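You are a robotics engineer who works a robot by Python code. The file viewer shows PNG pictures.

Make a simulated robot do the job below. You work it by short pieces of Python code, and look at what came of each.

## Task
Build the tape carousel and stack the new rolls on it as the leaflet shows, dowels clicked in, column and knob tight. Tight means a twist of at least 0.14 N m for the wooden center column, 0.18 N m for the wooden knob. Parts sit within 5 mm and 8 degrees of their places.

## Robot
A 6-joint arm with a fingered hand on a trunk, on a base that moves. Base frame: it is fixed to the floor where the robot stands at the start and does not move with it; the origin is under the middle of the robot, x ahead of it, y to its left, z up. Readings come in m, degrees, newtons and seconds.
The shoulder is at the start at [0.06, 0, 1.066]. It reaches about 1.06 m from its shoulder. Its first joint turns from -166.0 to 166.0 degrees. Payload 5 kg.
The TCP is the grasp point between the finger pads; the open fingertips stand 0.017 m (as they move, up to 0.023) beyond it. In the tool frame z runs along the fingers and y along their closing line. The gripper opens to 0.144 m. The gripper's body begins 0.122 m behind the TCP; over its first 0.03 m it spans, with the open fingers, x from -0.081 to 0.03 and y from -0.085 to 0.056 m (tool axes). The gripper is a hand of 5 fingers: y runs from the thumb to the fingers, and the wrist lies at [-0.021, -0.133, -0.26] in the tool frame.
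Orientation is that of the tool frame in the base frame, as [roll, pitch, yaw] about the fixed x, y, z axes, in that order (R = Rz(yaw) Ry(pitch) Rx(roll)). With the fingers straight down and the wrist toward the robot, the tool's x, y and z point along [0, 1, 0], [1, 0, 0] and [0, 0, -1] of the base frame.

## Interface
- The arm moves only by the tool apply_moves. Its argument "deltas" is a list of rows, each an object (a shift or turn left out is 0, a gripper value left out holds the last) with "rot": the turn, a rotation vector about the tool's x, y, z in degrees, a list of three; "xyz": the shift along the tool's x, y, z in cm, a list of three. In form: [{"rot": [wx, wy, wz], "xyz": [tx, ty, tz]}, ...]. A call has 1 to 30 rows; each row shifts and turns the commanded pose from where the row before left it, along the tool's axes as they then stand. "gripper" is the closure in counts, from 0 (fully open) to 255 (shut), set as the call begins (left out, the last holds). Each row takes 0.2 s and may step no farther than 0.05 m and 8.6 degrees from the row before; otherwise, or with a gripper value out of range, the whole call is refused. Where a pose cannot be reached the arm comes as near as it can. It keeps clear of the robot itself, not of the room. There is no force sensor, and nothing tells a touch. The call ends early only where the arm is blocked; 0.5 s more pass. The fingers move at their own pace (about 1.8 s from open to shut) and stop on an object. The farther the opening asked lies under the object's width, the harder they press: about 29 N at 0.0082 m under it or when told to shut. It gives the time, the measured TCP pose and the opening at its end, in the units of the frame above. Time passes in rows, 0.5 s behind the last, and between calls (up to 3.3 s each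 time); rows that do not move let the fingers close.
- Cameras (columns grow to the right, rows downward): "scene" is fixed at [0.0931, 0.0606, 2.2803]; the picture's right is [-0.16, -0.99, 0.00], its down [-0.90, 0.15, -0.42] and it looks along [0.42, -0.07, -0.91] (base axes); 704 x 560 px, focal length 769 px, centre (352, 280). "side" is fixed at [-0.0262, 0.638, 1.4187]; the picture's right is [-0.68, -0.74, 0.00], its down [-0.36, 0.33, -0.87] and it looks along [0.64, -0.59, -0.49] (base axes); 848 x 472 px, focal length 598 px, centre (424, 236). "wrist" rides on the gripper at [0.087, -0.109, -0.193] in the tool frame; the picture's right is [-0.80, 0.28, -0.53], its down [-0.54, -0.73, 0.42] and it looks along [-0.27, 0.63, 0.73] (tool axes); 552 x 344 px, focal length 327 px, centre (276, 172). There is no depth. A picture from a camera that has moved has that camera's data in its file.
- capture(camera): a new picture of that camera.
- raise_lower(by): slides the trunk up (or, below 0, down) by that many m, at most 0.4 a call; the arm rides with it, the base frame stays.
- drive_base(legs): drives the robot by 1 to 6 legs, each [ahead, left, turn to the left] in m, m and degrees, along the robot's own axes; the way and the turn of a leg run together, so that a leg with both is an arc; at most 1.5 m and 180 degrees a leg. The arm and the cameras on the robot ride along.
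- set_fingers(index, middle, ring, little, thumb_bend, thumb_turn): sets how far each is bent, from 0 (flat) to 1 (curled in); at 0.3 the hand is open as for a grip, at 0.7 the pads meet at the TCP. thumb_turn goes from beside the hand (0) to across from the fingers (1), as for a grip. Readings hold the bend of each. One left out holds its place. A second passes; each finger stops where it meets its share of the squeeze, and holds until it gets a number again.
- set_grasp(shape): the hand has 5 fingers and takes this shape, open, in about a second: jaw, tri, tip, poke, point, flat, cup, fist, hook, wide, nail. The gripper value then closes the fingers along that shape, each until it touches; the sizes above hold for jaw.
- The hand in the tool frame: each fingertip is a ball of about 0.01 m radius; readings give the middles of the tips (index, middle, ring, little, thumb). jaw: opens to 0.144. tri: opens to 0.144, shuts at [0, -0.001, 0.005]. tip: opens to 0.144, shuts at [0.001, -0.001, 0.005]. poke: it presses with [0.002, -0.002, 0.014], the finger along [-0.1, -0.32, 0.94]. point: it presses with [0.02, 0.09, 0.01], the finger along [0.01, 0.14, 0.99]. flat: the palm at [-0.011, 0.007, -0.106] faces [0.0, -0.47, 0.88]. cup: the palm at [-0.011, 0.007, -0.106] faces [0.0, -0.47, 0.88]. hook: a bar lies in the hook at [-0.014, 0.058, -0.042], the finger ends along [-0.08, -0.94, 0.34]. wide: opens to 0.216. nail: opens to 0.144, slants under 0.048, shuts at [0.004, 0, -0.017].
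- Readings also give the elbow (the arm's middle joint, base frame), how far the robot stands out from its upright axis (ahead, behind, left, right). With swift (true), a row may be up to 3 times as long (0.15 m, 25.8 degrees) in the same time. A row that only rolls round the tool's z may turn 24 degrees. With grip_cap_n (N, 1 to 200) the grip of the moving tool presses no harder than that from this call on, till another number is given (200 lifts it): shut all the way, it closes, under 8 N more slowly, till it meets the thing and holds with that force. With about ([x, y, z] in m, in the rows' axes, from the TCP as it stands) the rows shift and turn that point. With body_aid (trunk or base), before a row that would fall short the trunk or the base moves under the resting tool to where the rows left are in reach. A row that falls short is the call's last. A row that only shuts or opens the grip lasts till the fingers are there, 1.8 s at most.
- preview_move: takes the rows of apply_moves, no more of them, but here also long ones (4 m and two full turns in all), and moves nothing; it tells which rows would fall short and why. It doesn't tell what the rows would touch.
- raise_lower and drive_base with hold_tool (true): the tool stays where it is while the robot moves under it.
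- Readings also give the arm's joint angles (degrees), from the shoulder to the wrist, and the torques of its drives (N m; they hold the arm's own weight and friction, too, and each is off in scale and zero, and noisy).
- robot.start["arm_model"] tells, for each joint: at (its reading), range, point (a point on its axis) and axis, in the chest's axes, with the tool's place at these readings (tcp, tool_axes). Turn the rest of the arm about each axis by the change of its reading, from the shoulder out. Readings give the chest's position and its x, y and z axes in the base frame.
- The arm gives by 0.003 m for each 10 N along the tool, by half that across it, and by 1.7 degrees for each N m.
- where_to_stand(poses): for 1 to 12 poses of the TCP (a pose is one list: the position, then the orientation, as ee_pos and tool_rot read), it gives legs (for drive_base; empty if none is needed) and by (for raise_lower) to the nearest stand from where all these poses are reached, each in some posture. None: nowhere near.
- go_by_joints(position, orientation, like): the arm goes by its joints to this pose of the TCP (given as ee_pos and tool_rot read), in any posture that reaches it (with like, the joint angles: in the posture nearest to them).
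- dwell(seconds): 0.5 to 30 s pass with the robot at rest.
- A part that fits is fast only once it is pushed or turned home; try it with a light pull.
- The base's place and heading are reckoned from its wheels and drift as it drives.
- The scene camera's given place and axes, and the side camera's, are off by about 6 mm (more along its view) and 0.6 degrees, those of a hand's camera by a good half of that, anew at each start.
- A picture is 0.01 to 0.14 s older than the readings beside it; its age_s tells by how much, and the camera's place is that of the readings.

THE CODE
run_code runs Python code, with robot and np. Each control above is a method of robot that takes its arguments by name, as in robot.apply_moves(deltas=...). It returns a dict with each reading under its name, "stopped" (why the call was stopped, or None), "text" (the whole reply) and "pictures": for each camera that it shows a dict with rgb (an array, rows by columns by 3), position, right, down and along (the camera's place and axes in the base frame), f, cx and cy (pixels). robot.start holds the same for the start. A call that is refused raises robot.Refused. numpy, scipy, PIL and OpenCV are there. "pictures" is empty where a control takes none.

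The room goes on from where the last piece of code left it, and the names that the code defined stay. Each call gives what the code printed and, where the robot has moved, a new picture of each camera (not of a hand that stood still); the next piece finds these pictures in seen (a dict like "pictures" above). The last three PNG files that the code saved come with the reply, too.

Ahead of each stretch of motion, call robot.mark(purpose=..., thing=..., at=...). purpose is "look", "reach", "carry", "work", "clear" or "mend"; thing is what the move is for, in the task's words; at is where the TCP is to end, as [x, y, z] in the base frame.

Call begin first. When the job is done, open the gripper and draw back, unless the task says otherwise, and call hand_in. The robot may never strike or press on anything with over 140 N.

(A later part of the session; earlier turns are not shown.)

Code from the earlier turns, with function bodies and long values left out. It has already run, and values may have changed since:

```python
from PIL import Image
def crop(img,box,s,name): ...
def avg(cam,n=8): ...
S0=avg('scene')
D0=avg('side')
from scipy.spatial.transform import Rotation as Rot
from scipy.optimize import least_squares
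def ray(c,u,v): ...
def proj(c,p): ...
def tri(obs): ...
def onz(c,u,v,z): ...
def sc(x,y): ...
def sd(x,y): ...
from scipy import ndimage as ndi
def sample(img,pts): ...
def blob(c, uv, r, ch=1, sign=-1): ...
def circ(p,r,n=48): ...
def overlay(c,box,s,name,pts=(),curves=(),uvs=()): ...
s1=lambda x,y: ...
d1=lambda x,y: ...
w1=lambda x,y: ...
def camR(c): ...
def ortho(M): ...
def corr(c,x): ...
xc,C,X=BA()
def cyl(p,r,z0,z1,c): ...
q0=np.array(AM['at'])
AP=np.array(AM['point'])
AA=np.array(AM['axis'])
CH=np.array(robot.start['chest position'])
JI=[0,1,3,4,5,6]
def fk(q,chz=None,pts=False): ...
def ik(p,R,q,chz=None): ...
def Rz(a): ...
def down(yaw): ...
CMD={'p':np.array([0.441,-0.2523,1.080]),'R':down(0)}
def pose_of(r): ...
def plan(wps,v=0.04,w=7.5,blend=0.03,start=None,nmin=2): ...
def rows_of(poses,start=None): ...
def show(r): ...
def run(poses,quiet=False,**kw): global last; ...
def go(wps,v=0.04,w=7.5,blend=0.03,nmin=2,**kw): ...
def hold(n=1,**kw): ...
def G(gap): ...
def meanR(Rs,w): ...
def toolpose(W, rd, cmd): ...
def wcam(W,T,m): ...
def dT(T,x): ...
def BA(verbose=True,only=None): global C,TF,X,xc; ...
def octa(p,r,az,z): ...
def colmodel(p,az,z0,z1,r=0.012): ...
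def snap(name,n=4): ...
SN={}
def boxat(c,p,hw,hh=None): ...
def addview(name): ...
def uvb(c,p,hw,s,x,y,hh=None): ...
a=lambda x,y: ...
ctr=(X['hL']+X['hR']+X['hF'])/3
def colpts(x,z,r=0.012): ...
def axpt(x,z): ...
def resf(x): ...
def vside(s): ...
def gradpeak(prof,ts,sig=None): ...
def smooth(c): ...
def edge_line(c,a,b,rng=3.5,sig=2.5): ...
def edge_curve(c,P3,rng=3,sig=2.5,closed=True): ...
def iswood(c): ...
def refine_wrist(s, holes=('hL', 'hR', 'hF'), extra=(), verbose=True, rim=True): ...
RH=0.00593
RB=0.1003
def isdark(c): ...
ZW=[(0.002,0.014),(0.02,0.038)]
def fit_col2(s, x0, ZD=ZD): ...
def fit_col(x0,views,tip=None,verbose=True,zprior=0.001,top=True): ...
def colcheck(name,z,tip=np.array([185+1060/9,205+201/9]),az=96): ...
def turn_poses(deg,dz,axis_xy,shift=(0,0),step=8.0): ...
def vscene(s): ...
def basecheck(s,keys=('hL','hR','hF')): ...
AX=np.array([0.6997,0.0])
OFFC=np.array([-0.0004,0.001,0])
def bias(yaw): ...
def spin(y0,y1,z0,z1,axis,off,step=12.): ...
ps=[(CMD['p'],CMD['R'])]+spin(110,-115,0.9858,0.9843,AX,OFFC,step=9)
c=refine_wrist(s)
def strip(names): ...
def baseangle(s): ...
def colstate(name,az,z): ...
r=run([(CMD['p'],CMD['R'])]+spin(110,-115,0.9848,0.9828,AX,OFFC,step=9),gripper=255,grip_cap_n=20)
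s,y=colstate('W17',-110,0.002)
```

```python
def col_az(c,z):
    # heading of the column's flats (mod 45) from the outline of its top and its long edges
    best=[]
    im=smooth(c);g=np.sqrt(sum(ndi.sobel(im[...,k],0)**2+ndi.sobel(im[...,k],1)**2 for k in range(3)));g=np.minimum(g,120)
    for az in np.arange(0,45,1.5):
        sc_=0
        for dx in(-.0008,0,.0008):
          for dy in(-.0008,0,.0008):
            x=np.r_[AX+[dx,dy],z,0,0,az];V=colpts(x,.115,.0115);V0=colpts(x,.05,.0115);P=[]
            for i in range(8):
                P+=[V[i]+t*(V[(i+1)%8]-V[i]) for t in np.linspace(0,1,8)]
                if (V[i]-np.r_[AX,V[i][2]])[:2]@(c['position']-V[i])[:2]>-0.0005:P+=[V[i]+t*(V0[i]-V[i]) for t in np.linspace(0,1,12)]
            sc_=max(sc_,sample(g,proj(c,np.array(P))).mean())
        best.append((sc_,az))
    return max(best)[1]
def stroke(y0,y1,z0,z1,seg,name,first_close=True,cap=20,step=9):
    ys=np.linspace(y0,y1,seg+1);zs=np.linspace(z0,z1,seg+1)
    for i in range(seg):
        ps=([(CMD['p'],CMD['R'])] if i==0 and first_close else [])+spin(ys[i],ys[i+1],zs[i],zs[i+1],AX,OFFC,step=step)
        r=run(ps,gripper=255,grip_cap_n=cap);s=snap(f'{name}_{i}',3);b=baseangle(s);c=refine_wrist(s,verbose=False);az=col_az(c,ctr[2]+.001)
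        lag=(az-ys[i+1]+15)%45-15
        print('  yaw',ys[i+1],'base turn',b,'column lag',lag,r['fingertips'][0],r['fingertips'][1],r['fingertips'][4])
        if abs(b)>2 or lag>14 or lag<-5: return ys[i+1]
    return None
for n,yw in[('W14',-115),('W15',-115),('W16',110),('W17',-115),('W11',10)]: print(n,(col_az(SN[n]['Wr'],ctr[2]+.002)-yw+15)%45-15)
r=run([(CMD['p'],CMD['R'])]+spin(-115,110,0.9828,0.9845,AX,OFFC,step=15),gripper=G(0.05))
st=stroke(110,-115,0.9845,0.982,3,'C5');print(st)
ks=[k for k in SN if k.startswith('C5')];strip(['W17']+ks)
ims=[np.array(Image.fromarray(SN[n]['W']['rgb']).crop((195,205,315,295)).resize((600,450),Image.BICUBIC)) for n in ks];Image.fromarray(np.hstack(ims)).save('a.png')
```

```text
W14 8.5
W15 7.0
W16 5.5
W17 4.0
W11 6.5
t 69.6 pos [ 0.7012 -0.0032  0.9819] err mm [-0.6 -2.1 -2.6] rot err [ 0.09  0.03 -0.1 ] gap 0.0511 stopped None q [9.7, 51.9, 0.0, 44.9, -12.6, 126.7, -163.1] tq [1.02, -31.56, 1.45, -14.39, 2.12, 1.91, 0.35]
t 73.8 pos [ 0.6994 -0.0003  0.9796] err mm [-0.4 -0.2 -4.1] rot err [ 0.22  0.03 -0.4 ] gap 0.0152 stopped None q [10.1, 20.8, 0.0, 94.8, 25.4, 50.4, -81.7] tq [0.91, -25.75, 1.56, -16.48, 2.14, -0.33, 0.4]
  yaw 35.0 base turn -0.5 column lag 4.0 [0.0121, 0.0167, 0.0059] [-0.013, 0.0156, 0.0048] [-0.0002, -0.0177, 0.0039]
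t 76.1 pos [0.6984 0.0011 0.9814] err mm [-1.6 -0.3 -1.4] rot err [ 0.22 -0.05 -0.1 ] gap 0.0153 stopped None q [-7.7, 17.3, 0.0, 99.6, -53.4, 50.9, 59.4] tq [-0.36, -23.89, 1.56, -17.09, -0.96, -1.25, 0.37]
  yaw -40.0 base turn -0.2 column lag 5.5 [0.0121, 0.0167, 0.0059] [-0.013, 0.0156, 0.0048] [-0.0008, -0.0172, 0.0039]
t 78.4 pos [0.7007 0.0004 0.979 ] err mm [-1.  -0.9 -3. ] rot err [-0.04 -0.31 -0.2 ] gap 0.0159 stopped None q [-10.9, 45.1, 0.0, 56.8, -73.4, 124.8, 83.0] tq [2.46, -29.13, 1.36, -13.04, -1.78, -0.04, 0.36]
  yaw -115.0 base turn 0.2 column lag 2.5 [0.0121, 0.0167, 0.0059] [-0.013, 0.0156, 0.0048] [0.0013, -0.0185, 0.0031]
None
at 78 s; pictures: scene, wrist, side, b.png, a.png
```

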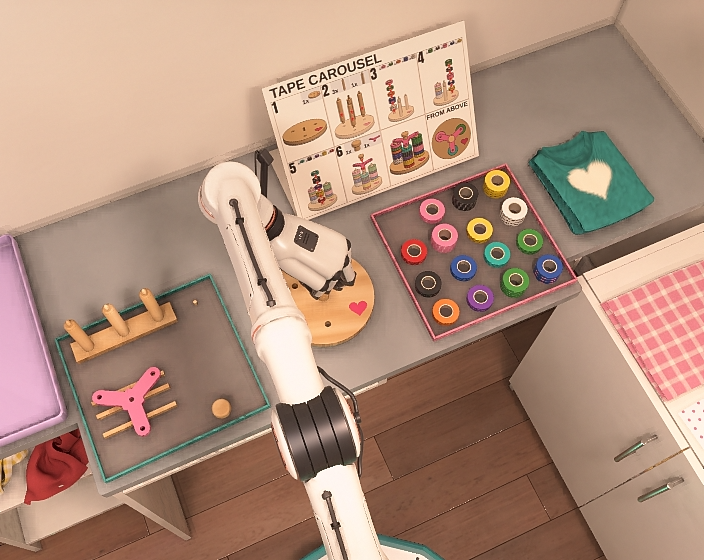

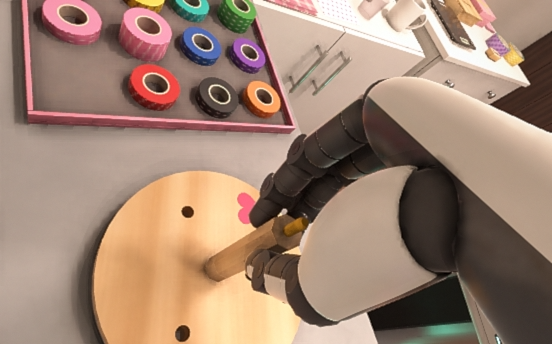

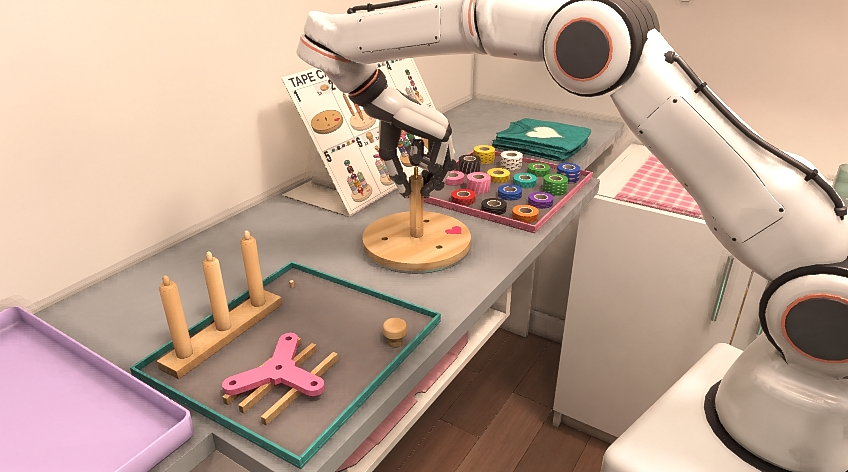

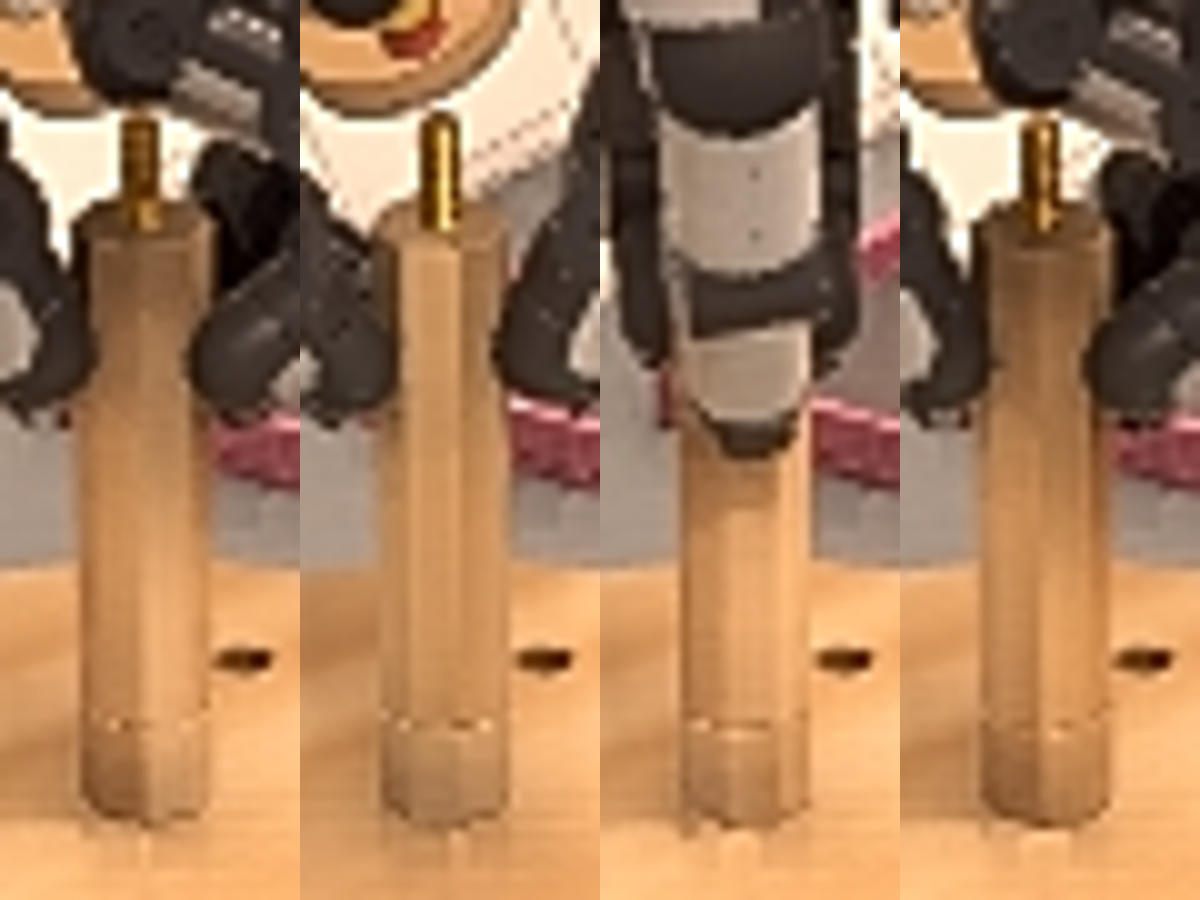

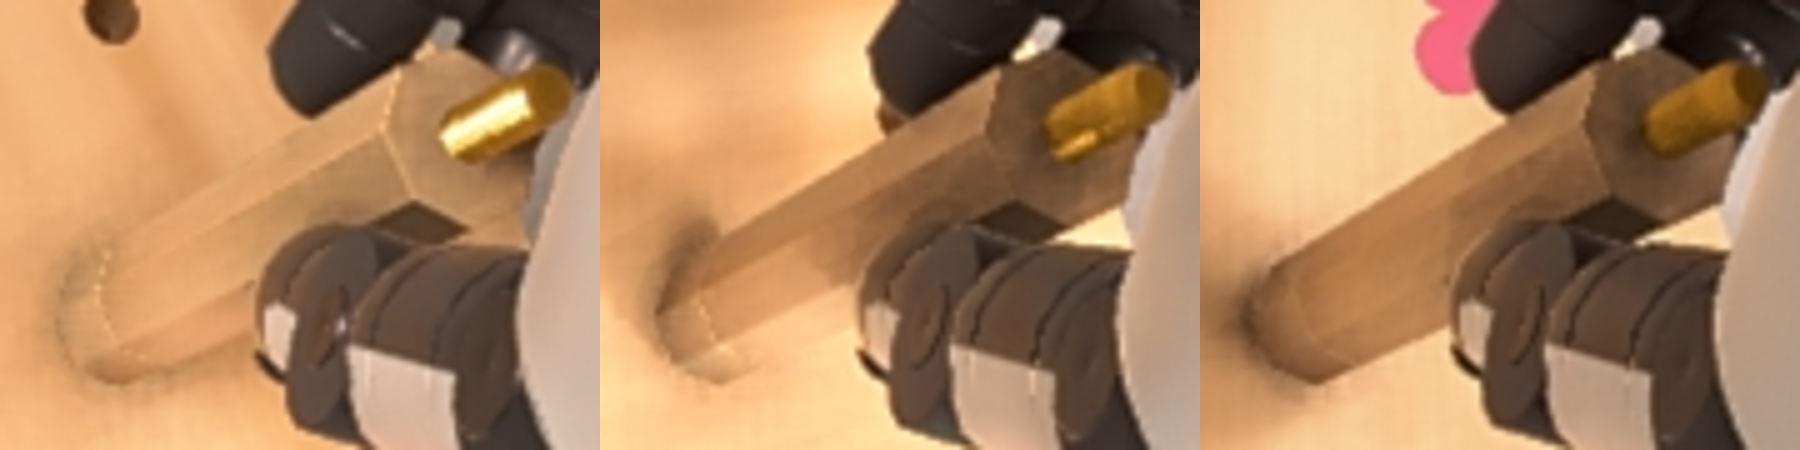

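```python
r=run([(CMD['p'],CMD['R'])]+spin(-115,110,0.982,0.9845,AX,OFFC,step=15),gripper=G(0.05))
st=stroke(110,-115,0.9845,0.982,3,'C6');print(st)
ks=[k for k in SN if k.startswith('C6')];strip(['C5_2']+ks)
ims=[np.array(Image.fromarray(SN[n]['W']['rgb']).crop((195,205,315,295)).resize((480,360),Image.BICUBIC)) for n in ks];Image.fromarray(np.hstack(ims)).save('a.png')
```

```text
t 83.7 pos [ 0.7014 -0.0015  0.9829] err mm [-0.4 -0.4 -1.6] rot err [ 0.26 -0.12  0.  ] gap 0.0521 stopped None q [9.8, 51.7, 0.0, 45.3, -12.3, 126.6, -163.3] tq [1.62, -31.47, 1.38, -14.72, 2.19, 1.86, 0.37]
t 87.7 pos [ 0.698  -0.0005  0.9816] err mm [-1.8 -0.4 -2.1] rot err [ 0.28 -0.05 -0.1 ] gap 0.0164 stopped None q [10.0, 20.7, 0.0, 94.8, 25.4, 50.4, -81.8] tq [0.94, -26.49, 1.65, -18.26, 2.11, -0.35, 0.36]
  yaw 35.0 base turn -0.5 column lag 5.5 [0.0122, 0.0152, 0.0045] [-0.0129, 0.0168, 0.0048] [0.0, -0.0173, 0.0038]
t 90.2 pos [0.6988 0.002  0.9807] err mm [-1.2  0.6 -2.1] rot err [-0.04 -0.36 -0.2 ] gap 0.0164 stopped None q [-7.7, 17.3, 0.0, 99.7, -53.9, 50.7, 60.0] tq [2.08, -23.32, 1.47, -16.54, -1.31, -0.95, 0.37]
  yaw -40.0 base turn -0.4 column lag 2.5 [0.0122, 0.0152, 0.0045] [-0.0129, 0.0168, 0.0048] [0.0, -0.0173, 0.0038]
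t 92.6 pos [0.6995 0.0009 0.9806] err mm [-2.2 -0.4 -1.4] rot err [-0.22 -0.01 -0.  ] gap 0.0156 stopped None q [-11.0, 45.5, 0.0, 56.1, -74.0, 125.5, 82.0] tq [1.61, -29.79, 1.2, -13.3, -1.33, -0.02, 0.38]
  yaw -115.0 base turn 0.2 column lag 5.5 [0.0122, 0.0152, 0.0045] [-0.0129, 0.0168, 0.0048] [0.0, -0.0173, 0.0038]
None
at 93 s; pictures: scene, wrist, side, b.png, a.png
```

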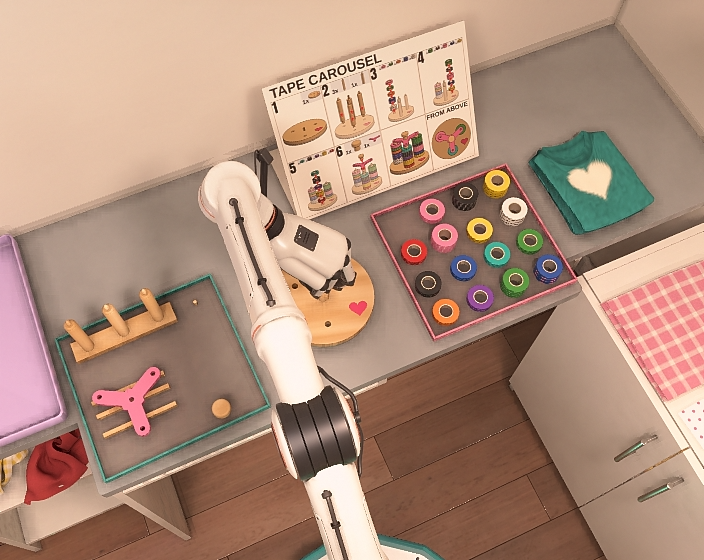

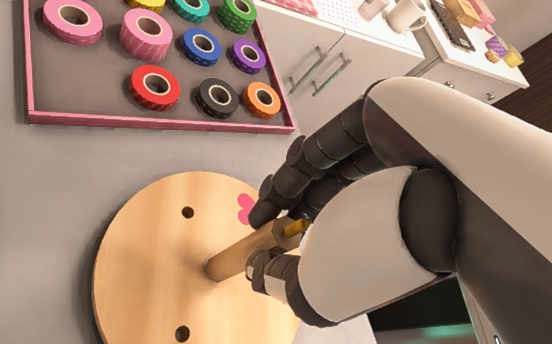

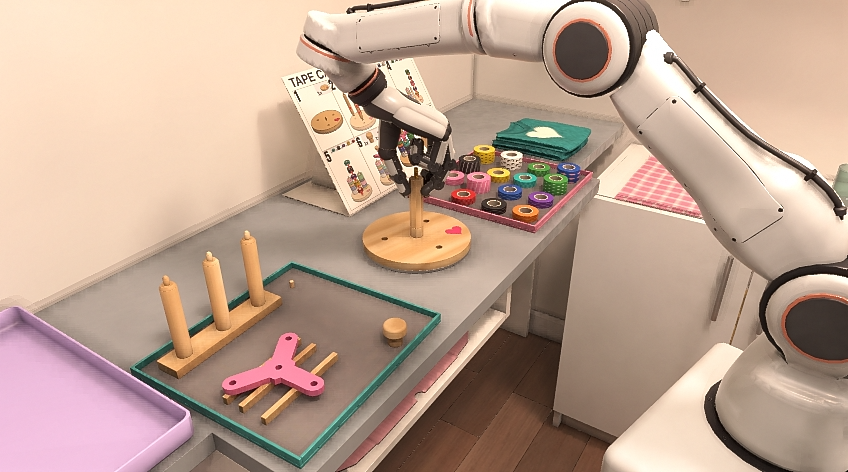

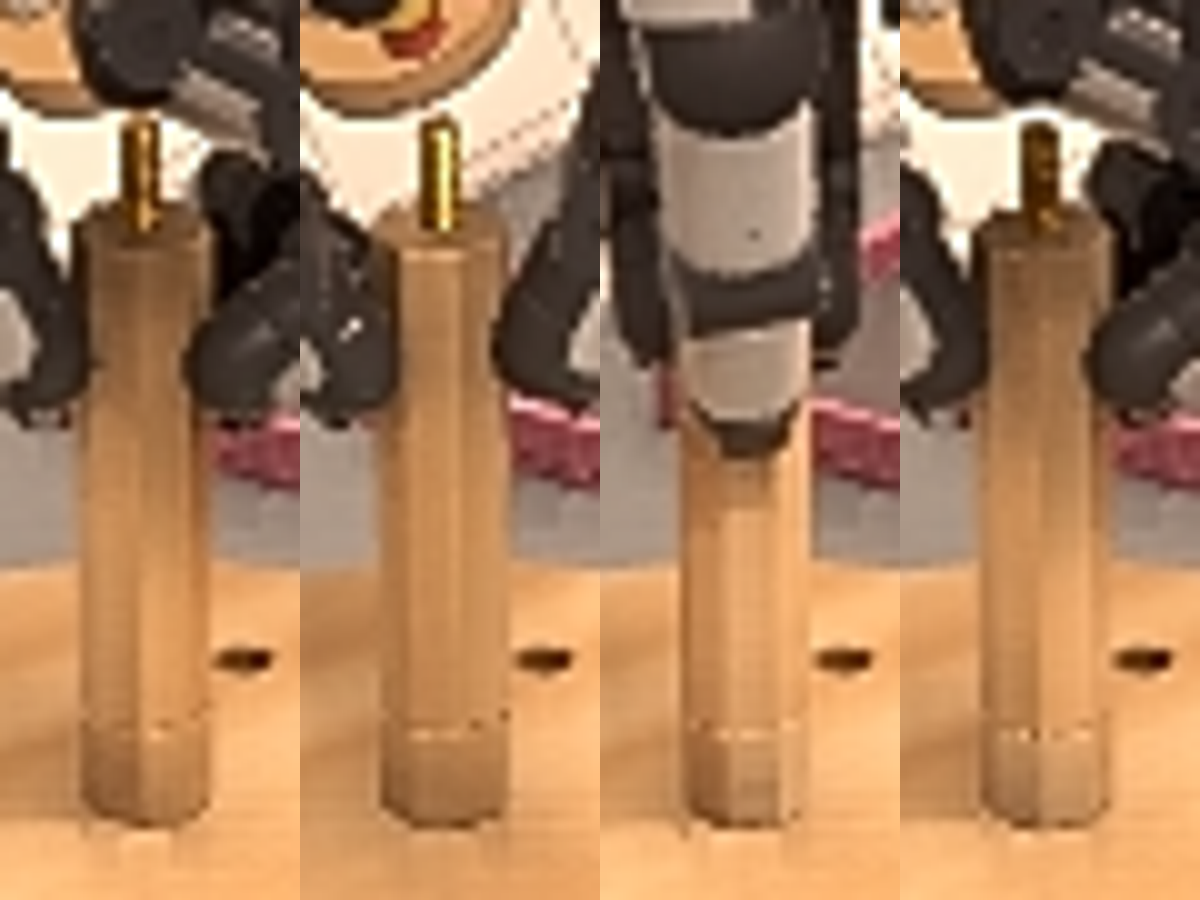

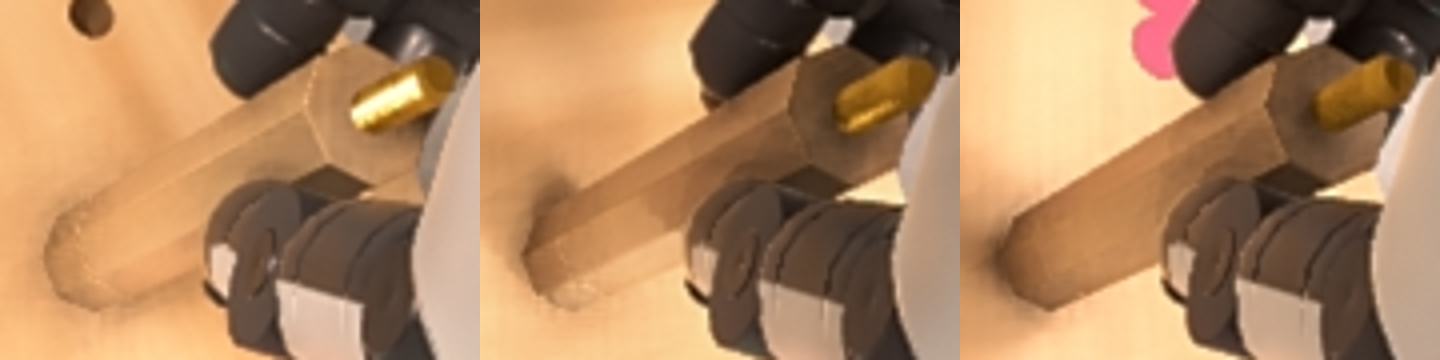

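```python
def stroke(y0,y1,z0,z1,seg,name,first_close=True,cap=20,step=9):
    ys=np.linspace(y0,y1,seg+1);zs=np.linspace(z0,z1,seg+1);lag0=None
    for i in range(seg):
        ps=([(CMD['p'],CMD['R'])] if i==0 and first_close else [])+spin(ys[i],ys[i+1],zs[i],zs[i+1],AX,OFFC,step=step)
        r=run(ps,gripper=255,grip_cap_n=cap);s=snap(f'{name}_{i}',3);b=baseangle(s);c=refine_wrist(s,verbose=False);az=col_az(c,ctr[2]+.0005)
        lag=(az-ys[i+1]+15)%45-15;f=r['fingertips']
        print('  yaw',ys[i+1],'base turn',b,'column lag',lag,f[0],f[1],f[4])
        if abs(b)>2 or lag>10 or lag<-2 or abs(r['joint torques'][6]-0.36)>0.13 or abs(f[4][0])>0.0022: return ys[i+1]
    return None
r=run([(CMD['p'],CMD['R'])]+spin(-115,110,0.982,0.984,AX,OFFC,step=15),gripper=G(0.05))
st=stroke(110,-115,0.984,0.981,4,'C7');print(st)
ks=[k for k in SN if k.startswith('C7')];strip(ks)
ims=[np.array(Image.fromarray(SN[n]['W']['rgb']).crop((195,205,315,295)).resize((480,360),Image.BICUBIC)) for n in ks];Image.fromarray(np.hstack(ims)).save('a.png')
```

```text
t 98.3 pos [ 0.7005 -0.0023  0.9797] err mm [-1.3 -1.2 -4.3] rot err [-0.09 -0.03 -0.1 ] gap 0.049 stopped None q [9.7, 51.7, 0.0, 45.5, -12.3, 126.2, -163.0] tq [1.67, -31.55, 1.43, -14.96, 2.22, 2.02, 0.31]
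t 101.9 pos [ 0.6998 -0.0012  0.9817] err mm [-0.4 -0.8 -1.5] rot err [ 0.14  0.02 -0.05] gap 0.0125 stopped None q [12.0, 27.0, 0.0, 85.7, 22.1, 67.6, -103.7] tq [-1.03, -26.19, 1.38, -14.91, 2.86, 1.49, 0.47]
  yaw 53.75 base turn -0.7 column lag 4.75 [0.0137, 0.0177, 0.0046] [-0.0112, 0.0169, 0.0047] [0.0, -0.0167, 0.004]
t 104.0 pos [ 0.6988 -0.0003  0.9801] err mm [-0.5 -1.1 -2.4] rot err [ 0.2  -0.01  0.3 ] gap 0.0125 stopped None q [1.9, 13.9, 0.0, 104.2, -7.6, 28.8, -6.7] tq [2.24, -21.44, 1.5, -16.69, 0.15, -2.0, 0.54]
  yaw -2.5 base turn 0.2 column lag 17.5 [0.0132, 0.0165, 0.0051] [-0.0118, 0.0179, 0.0056] [-0.0027, -0.017, 0.0042]
-2.5
at 104 s; pictures: scene, wrist, side, b.png, a.png
```

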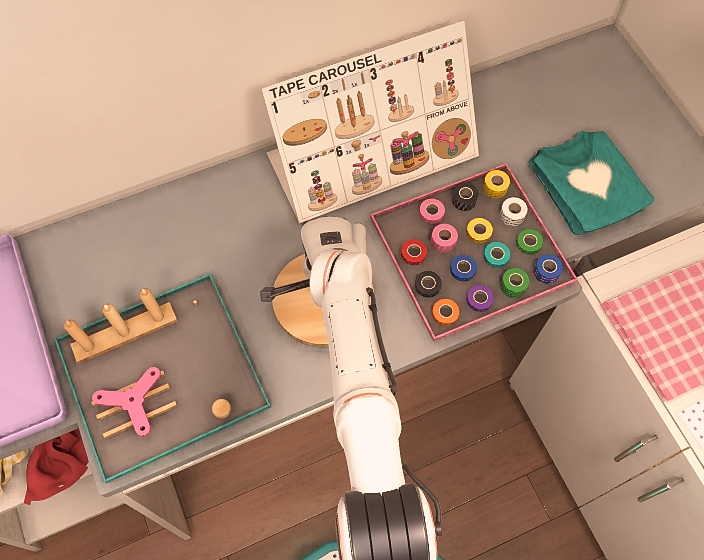

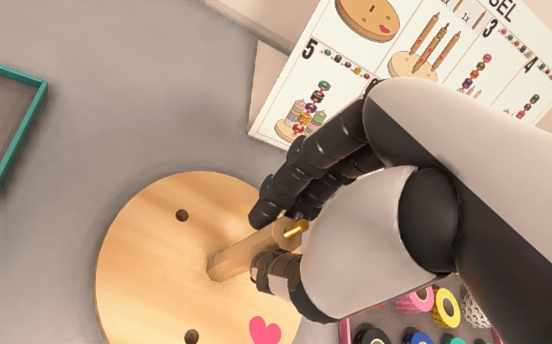

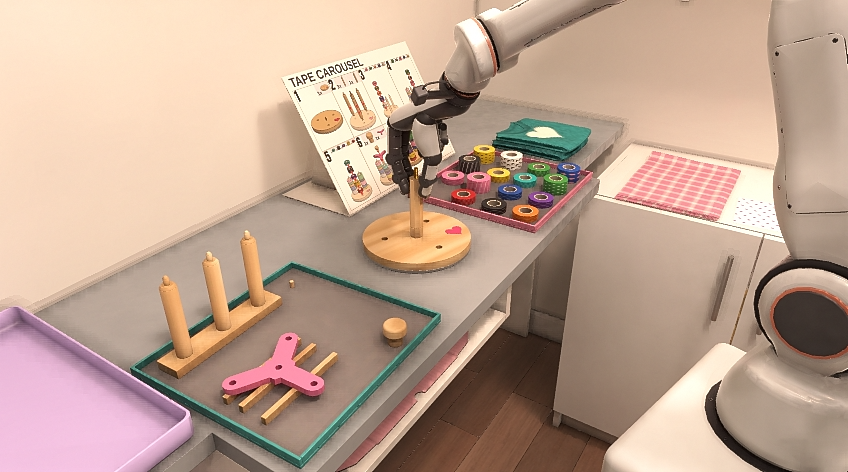

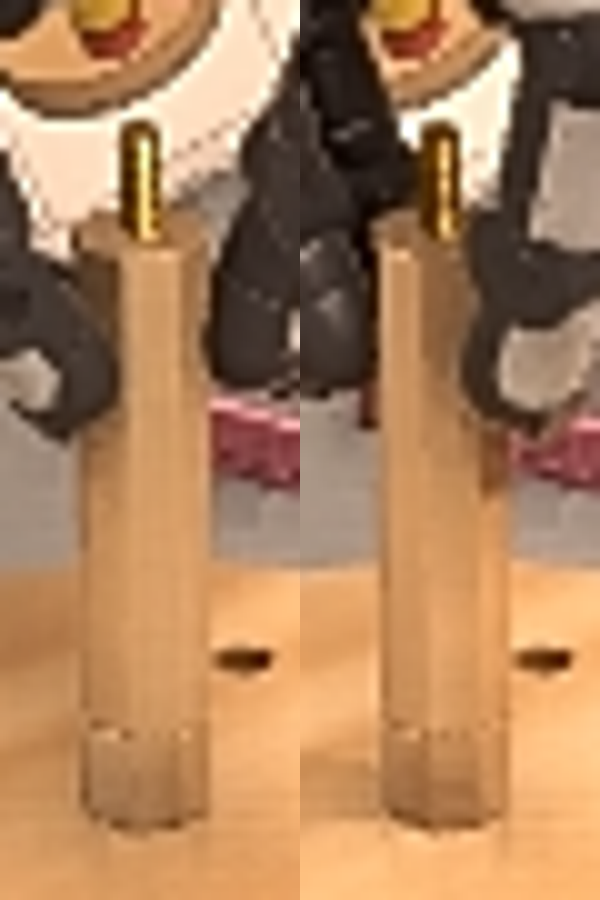

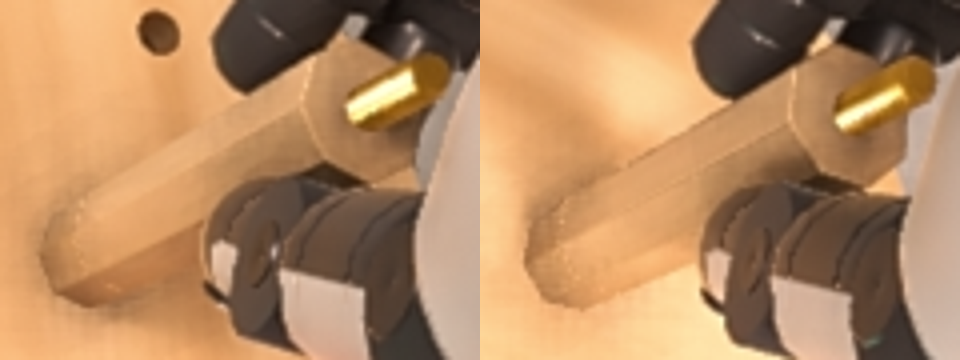

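```python
r=run(spin(-2.5,-22,CMD['p'][2],CMD['p'][2]-0.0005,AX,OFFC,step=5),gripper=255,grip_cap_n=28);print(r['fingertips'],r['bend'])
s=snap('C8',3);b=baseangle(s);c=refine_wrist(s);az=col_az(c,ctr[2]+.0005);print('base',b,'az',az)
strip(['C7_0','C7_1','C8'])
ims=[np.array(Image.fromarray(SN[n]['W']['rgb']).crop((195,205,315,295)).resize((600,450),Image.BICUBIC)) for n in ['C7_1','C8']];Image.fromarray(np.hstack(ims)).save('a.png')
```

```text
t 105.4 pos [0.6988 0.0019 0.9799] err mm [-0.8  0.8 -2.1] rot err [ 0.09 -0.04  0.6 ] gap 0.0125 stopped None q [-3.3, 14.4, 0.0, 103.6, -38.4, 35.7, 36.6] tq [4.81, -22.83, 1.15, -16.96, -0.95, -1.57, 0.55]
[[0.0136, 0.0142, 0.0054], [-0.0139, 0.0182, 0.0068], [-0.0361, -0.0057, -0.0928], [-0.052, -0.0085, -0.101], [-0.0056, -0.0163, 0.0037]] [0.68, 0.66, 1.0, 1.0, 0.67, 1.0]
refine 56 [-0.99 -0.08 -0.53] [-0.02  0.04  0.09] med res 0.14 tool [0.6977 0.0018 0.9797]
base -0.4 az 3.0
at 105 s; pictures: scene, wrist, side, b.png, a.png
```

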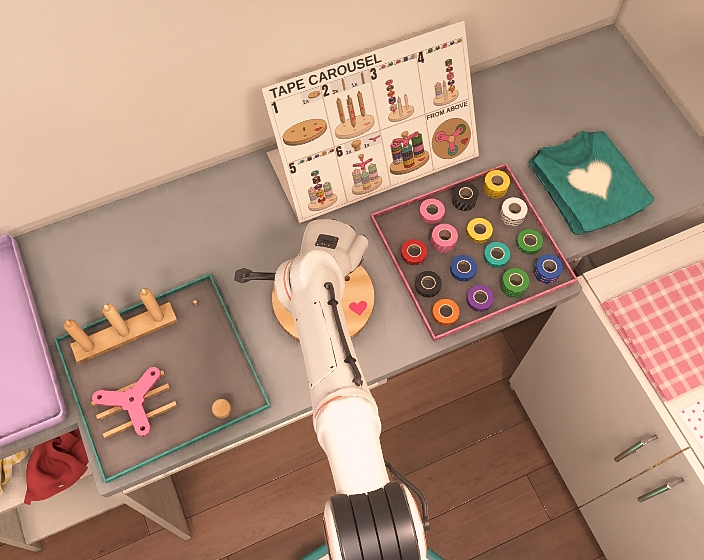

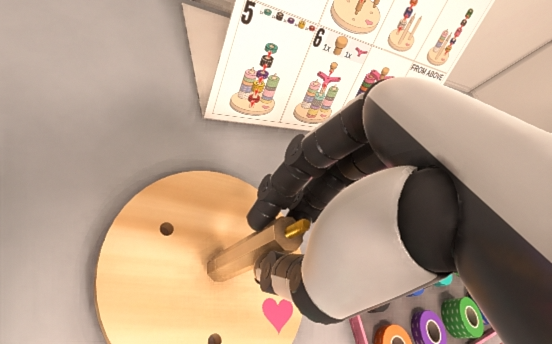

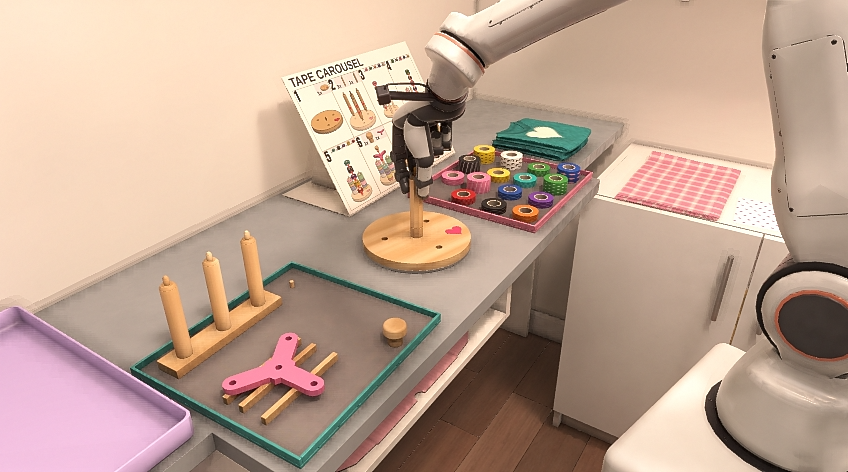

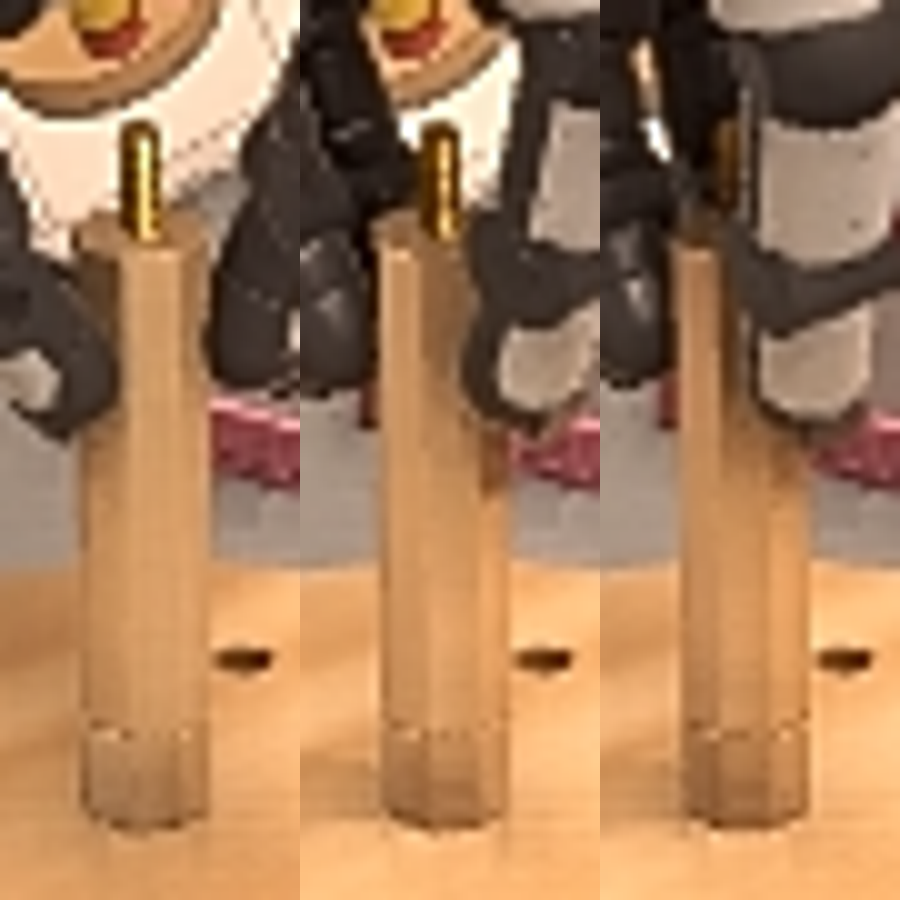

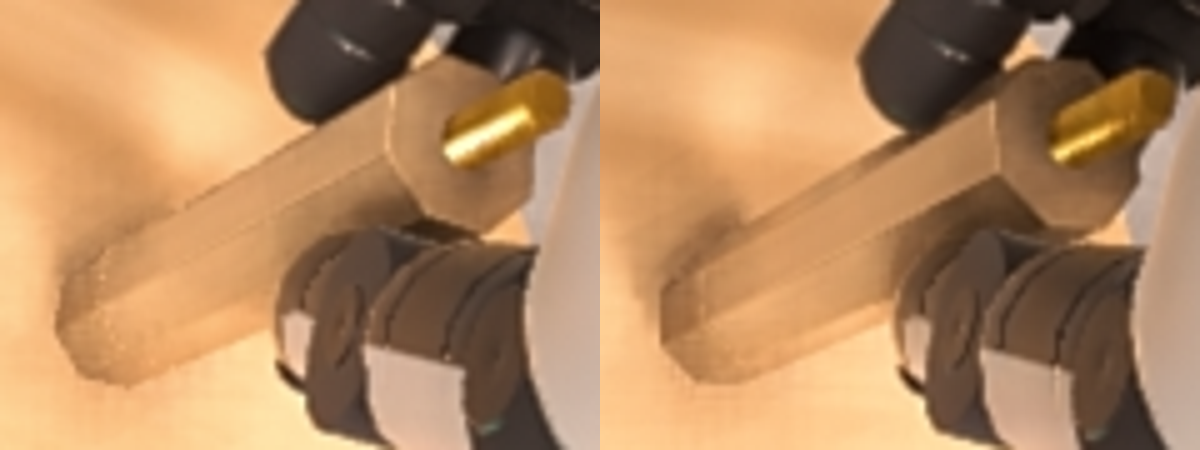

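```python
def sync(a=0.6):
    p,R=pose_of(last);CMD['p']=CMD['p']+a*(p-CMD['p'])
    e=Rot.from_matrix(R@CMD['R'].T).as_rotvec();CMD['R']=Rot.from_rotvec(0.3*e).as_matrix()@CMD['R']
robot.mark(purpose='clear',thing='wooden center column',at=[0.70,0.02,1.07])
r=hold(1,gripper=G(0.05));tq_free=r['joint torques'];sync(0.7)
DZ=0.9855  # TCP height for a dowel in the rack
d=X['d3top']
robot.mark(purpose='reach',thing='dowel',at=[float(d[0]),float(d[1]),0.9825])
ps=plan([([0.70,0.0,1.065],down(-15)),([d[0],d[1],1.07],down(17)),([d[0],d[1],0.9825],None)],blend=0.025)
print(len(ps),robot.preview_move(deltas=rows_of(ps))['text'])
r=run(ps,gripper=G(0.05));sync()
s=snap('A3');tp=s['T'][0]+np.array(last['fingertips'])@s['T'][1].T
def dowel_curves(p,c,zs=0.9945):
    return cyl(p,0.011,zs-0.115,zs-0.004,c)+[circ(np.r_[p[:2],zs],0.008)]
overlay(s['Wc'],(170,150,330,320),6,'a.png',pts=list(tp)+[d],curves=dowel_curves(d,s['Wc']))
overlay(vside(s),boxat(C['D'],d-[0,0,.04],60),8,'b.png',pts=list(tp)+[d])
```

```text
t 107.2 pos [0.7002 0.0013 0.979 ] err mm [ 0.6  0.2 -3. ] rot err [0.  0.  0.1] gap 0.0494 stopped None q [-3.5, 14.6, 0.0, 103.4, -39.2, 36.2, 37.7] tq [1.28, -23.55, 1.63, -16.68, -0.64, -1.55, 0.33]
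14 every row is in reach
fingertips at the last pose, as now bent (base frame): [[0.736, 0.343, 0.976], [0.744, 0.319, 0.976], [0.707, 0.284, 1.062], [0.711, 0.269, 1.07], [0.671, 0.31, 0.978]]
t 111.1 pos [0.7054 0.32   0.9815] err mm [-2.1 -1.5 -1. ] rot err [0.16 0.15 0.  ] gap 0.0494 stopped None q [-26.3, 26.2, 0.0, 86.6, -19.9, 35.9, 7.5] tq [1.57, -28.04, 1.52, -17.6, 0.0, -2.01, 0.34]
at 111 s; pictures: scene, wrist, side, a.png, b.png
```

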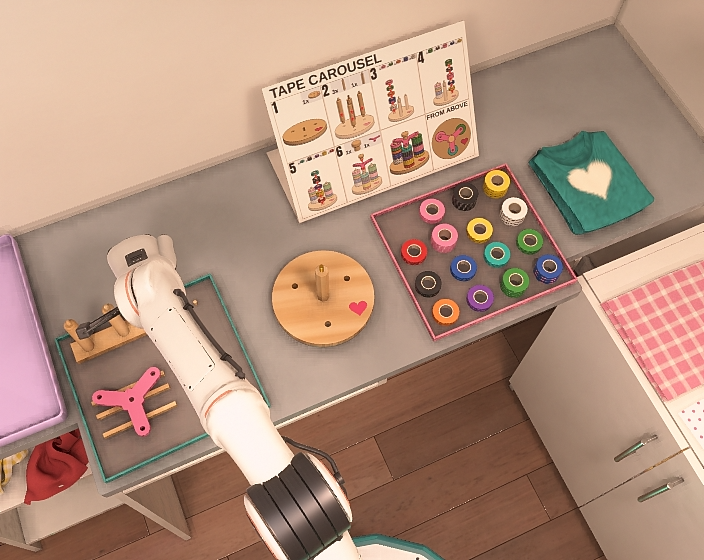

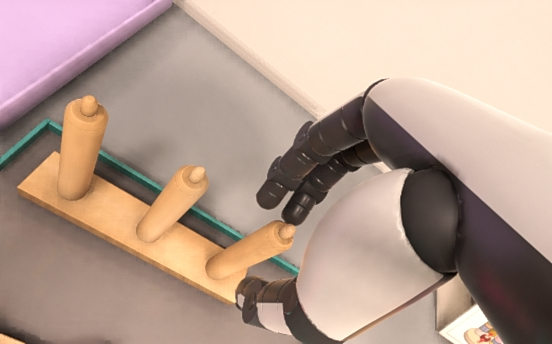

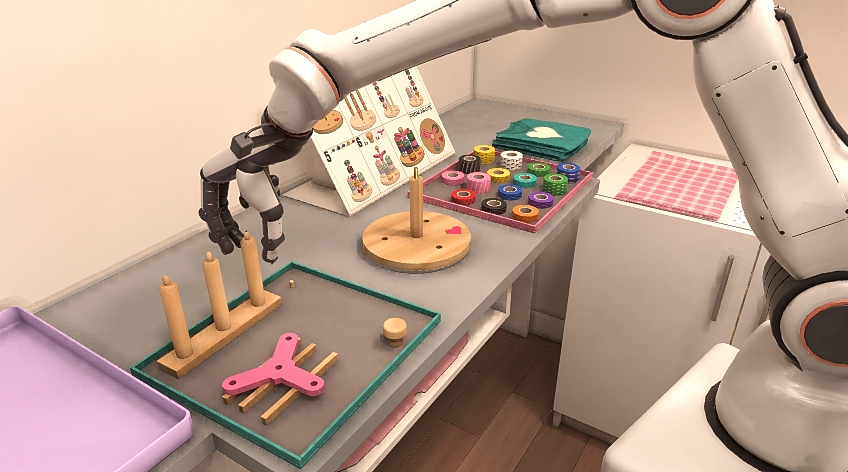

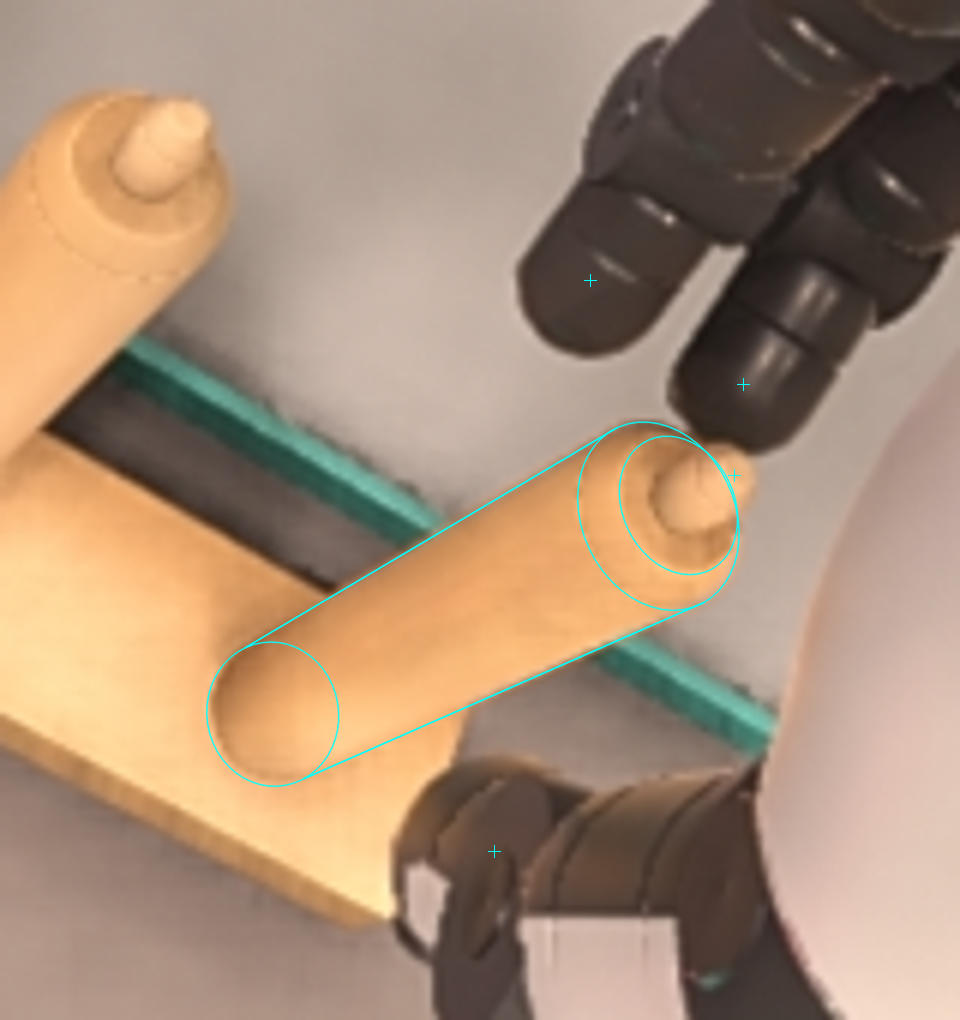

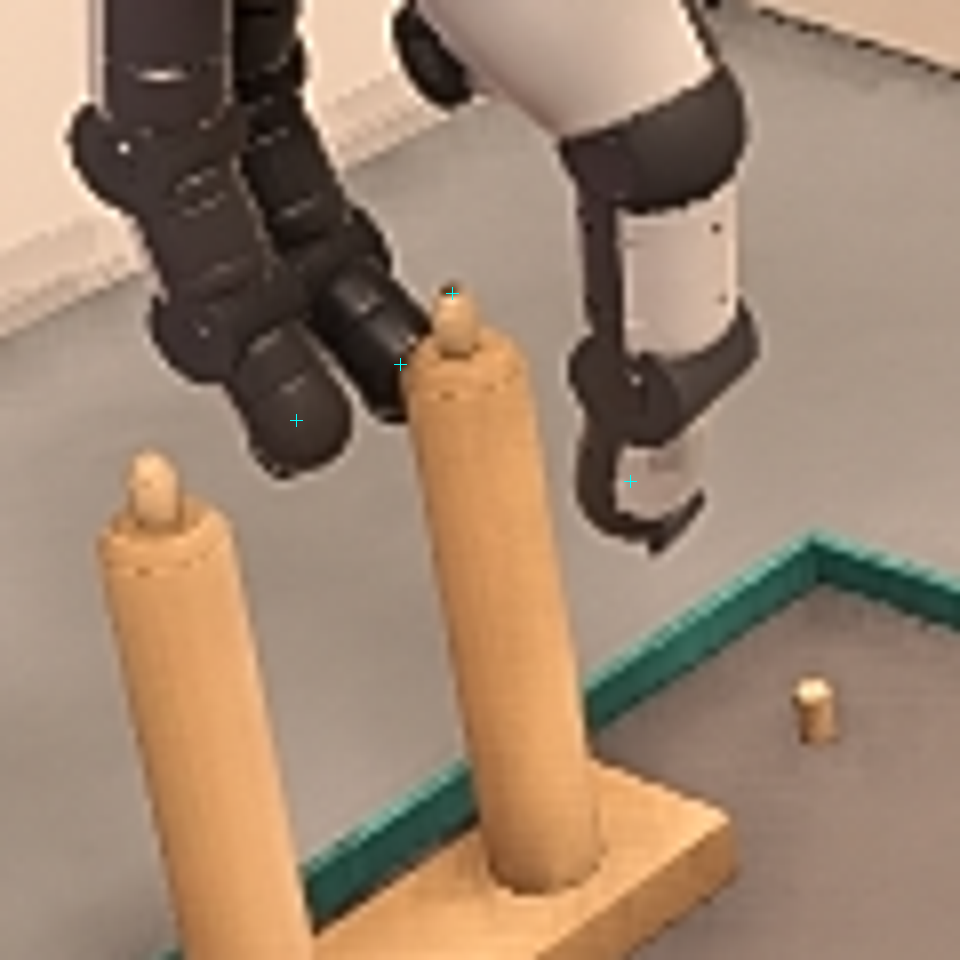

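```python
def jac(q):
    T=np.eye(4);J=[];p,_=fk(q);p=p-CH
    for i in JI:
        a=T[:3,:3]@(AA[i]/np.linalg.norm(AA[i]));o=T[:3,:3]@AP[i]+T[:3,3];J.append(np.r_[np.cross(a,p-o),a])
        R=Rot.from_rotvec(AA[i]/np.linalg.norm(AA[i])*np.radians(q[i]-q0[i])).as_matrix();M=np.eye(4);M[:3,:3]=R;M[:3,3]=AP[i]-R@AP[i];T=T@M
    return np.array(J)
def wrench(rd,tq0):
    J=jac(rd['joint angles']);d=(np.array(rd['joint torques'])-np.array(tq0))[JI];sg=np.array([.4,.6,.5,.15,.15,.05]);pr=np.array([10,10,20,.15,.15,1.])
    A=np.r_[J/sg[:,None],np.diag(1/pr)];w=np.linalg.lstsq(A,np.r_[d/sg,np.zeros(6)],rcond=None)[0];return w.round(2),np.sqrt(np.diag(np.linalg.inv(A.T@A))).round(2)
print('wrench on column',wrench(SN['C8']['rd'],tq_free))
HOLE0={k:X[k].copy() for k in('hL','hR','hF')};CTR0=ctr.copy()
def measure_base(s,skip=()):
    # planar pose of the base from its holes and rim in the fixed cameras
    E=[]
    for c,far in[(vside(s),True),(vscene(s),True)]:
        for k in HOLE0:
            if k in skip:continue
            P3=circ(X[k],RH,20);P0=circ(HOLE0[k],RH,20)
            for i,u,n,g,a,b in edge_curve(c,P3,rng=2):
                ins,out=(a,b) if a.sum()<b.sum() else (b,a)
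                if iswood(out) and ins.sum()<0.75*out.sum():E.append((c,P0[i],u,n))
        P3=circ(ctr,RB,120);P0=circ(CTR0,RB,120)
        for i,u,n,g,a,b in edge_curve(c,P3,rng=2.5):
            if (P3[i]-ctr)[:2]@(c['position']-P3[i])[:2]<0.01 and iswood(a)!=iswood(b) and min(a.sum(),b.sum())>300:E.append((c,P0[i],u,n))
    mv=lambda x,P:CTR0+Rz(x[2])@(P-CTR0)+[x[0],x[1],0]
    o=least_squares(lambda x:[(proj(c,mv(x,P))-u)@n for c,P,u,n in E],[0,0,0],loss='soft_l1',f_scale=.3,x_scale=[.001,.001,1]);return o.x,len(E)
ref,_=measure_base({'D':D0,'S':S0});now,n=measure_base(s);print(ref,now,n)
def setbase(x):
    global ctr
    ctr=CTR0+[x[0],x[1],0]
    for k in HOLE0:X[k]=ctr+Rz(x[2])@(HOLE0[k]-CTR0)
setbase(now-ref);print(ctr,[X[k].round(4) for k in HOLE0])
r=hold(1,gripper=255,grip_cap_n=20);print(r['fingertips'])
s=snap('A3b')
overlay(s['Wc'],(170,150,330,320),6,'a.png',curves=dowel_curves(d,s['Wc']))
crop(SN['A3']['W']['rgb'],(40,80,220,260),6,'b.png')
```

```text
wrench on column (array([ 3.12, -4.41, -1.72,  0.1 , -0.01, -0.34]), array([1.  , 0.56, 0.91, 0.14, 0.15, 0.11]))
[ 0.00010442  0.00007216 -0.00635325] [ 0.00058953  0.0000103  -0.08494252] 172
[ 0.69972105 -0.0001681   0.88180029] [array([0.7297, 0.052 , 0.8818]), array([ 0.7297, -0.0522,  0.8817]), array([ 0.6397, -0.0003,  0.8818])]
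t 113.2 pos [0.7055 0.3199 0.9813] err mm [-0.7 -0.7 -0.6] rot err [0.11 0.11 0.  ] gap 0.0121 stopped None q [-26.3, 26.2, 0.0, 86.6, -19.9, 35.9, 7.5] tq [1.46, -28.25, 1.21, -16.76, 0.02, -1.92, 0.35]
[[0.0135, 0.0102, 0.0053], [-0.0129, 0.0159, 0.0049], [-0.0347, -0.0095, -0.085], [-0.0514, -0.0101, -0.0935], [-0.0002, -0.0186, 0.0037]]
at 113 s; pictures: scene, wrist, side, a.png, b.png
```

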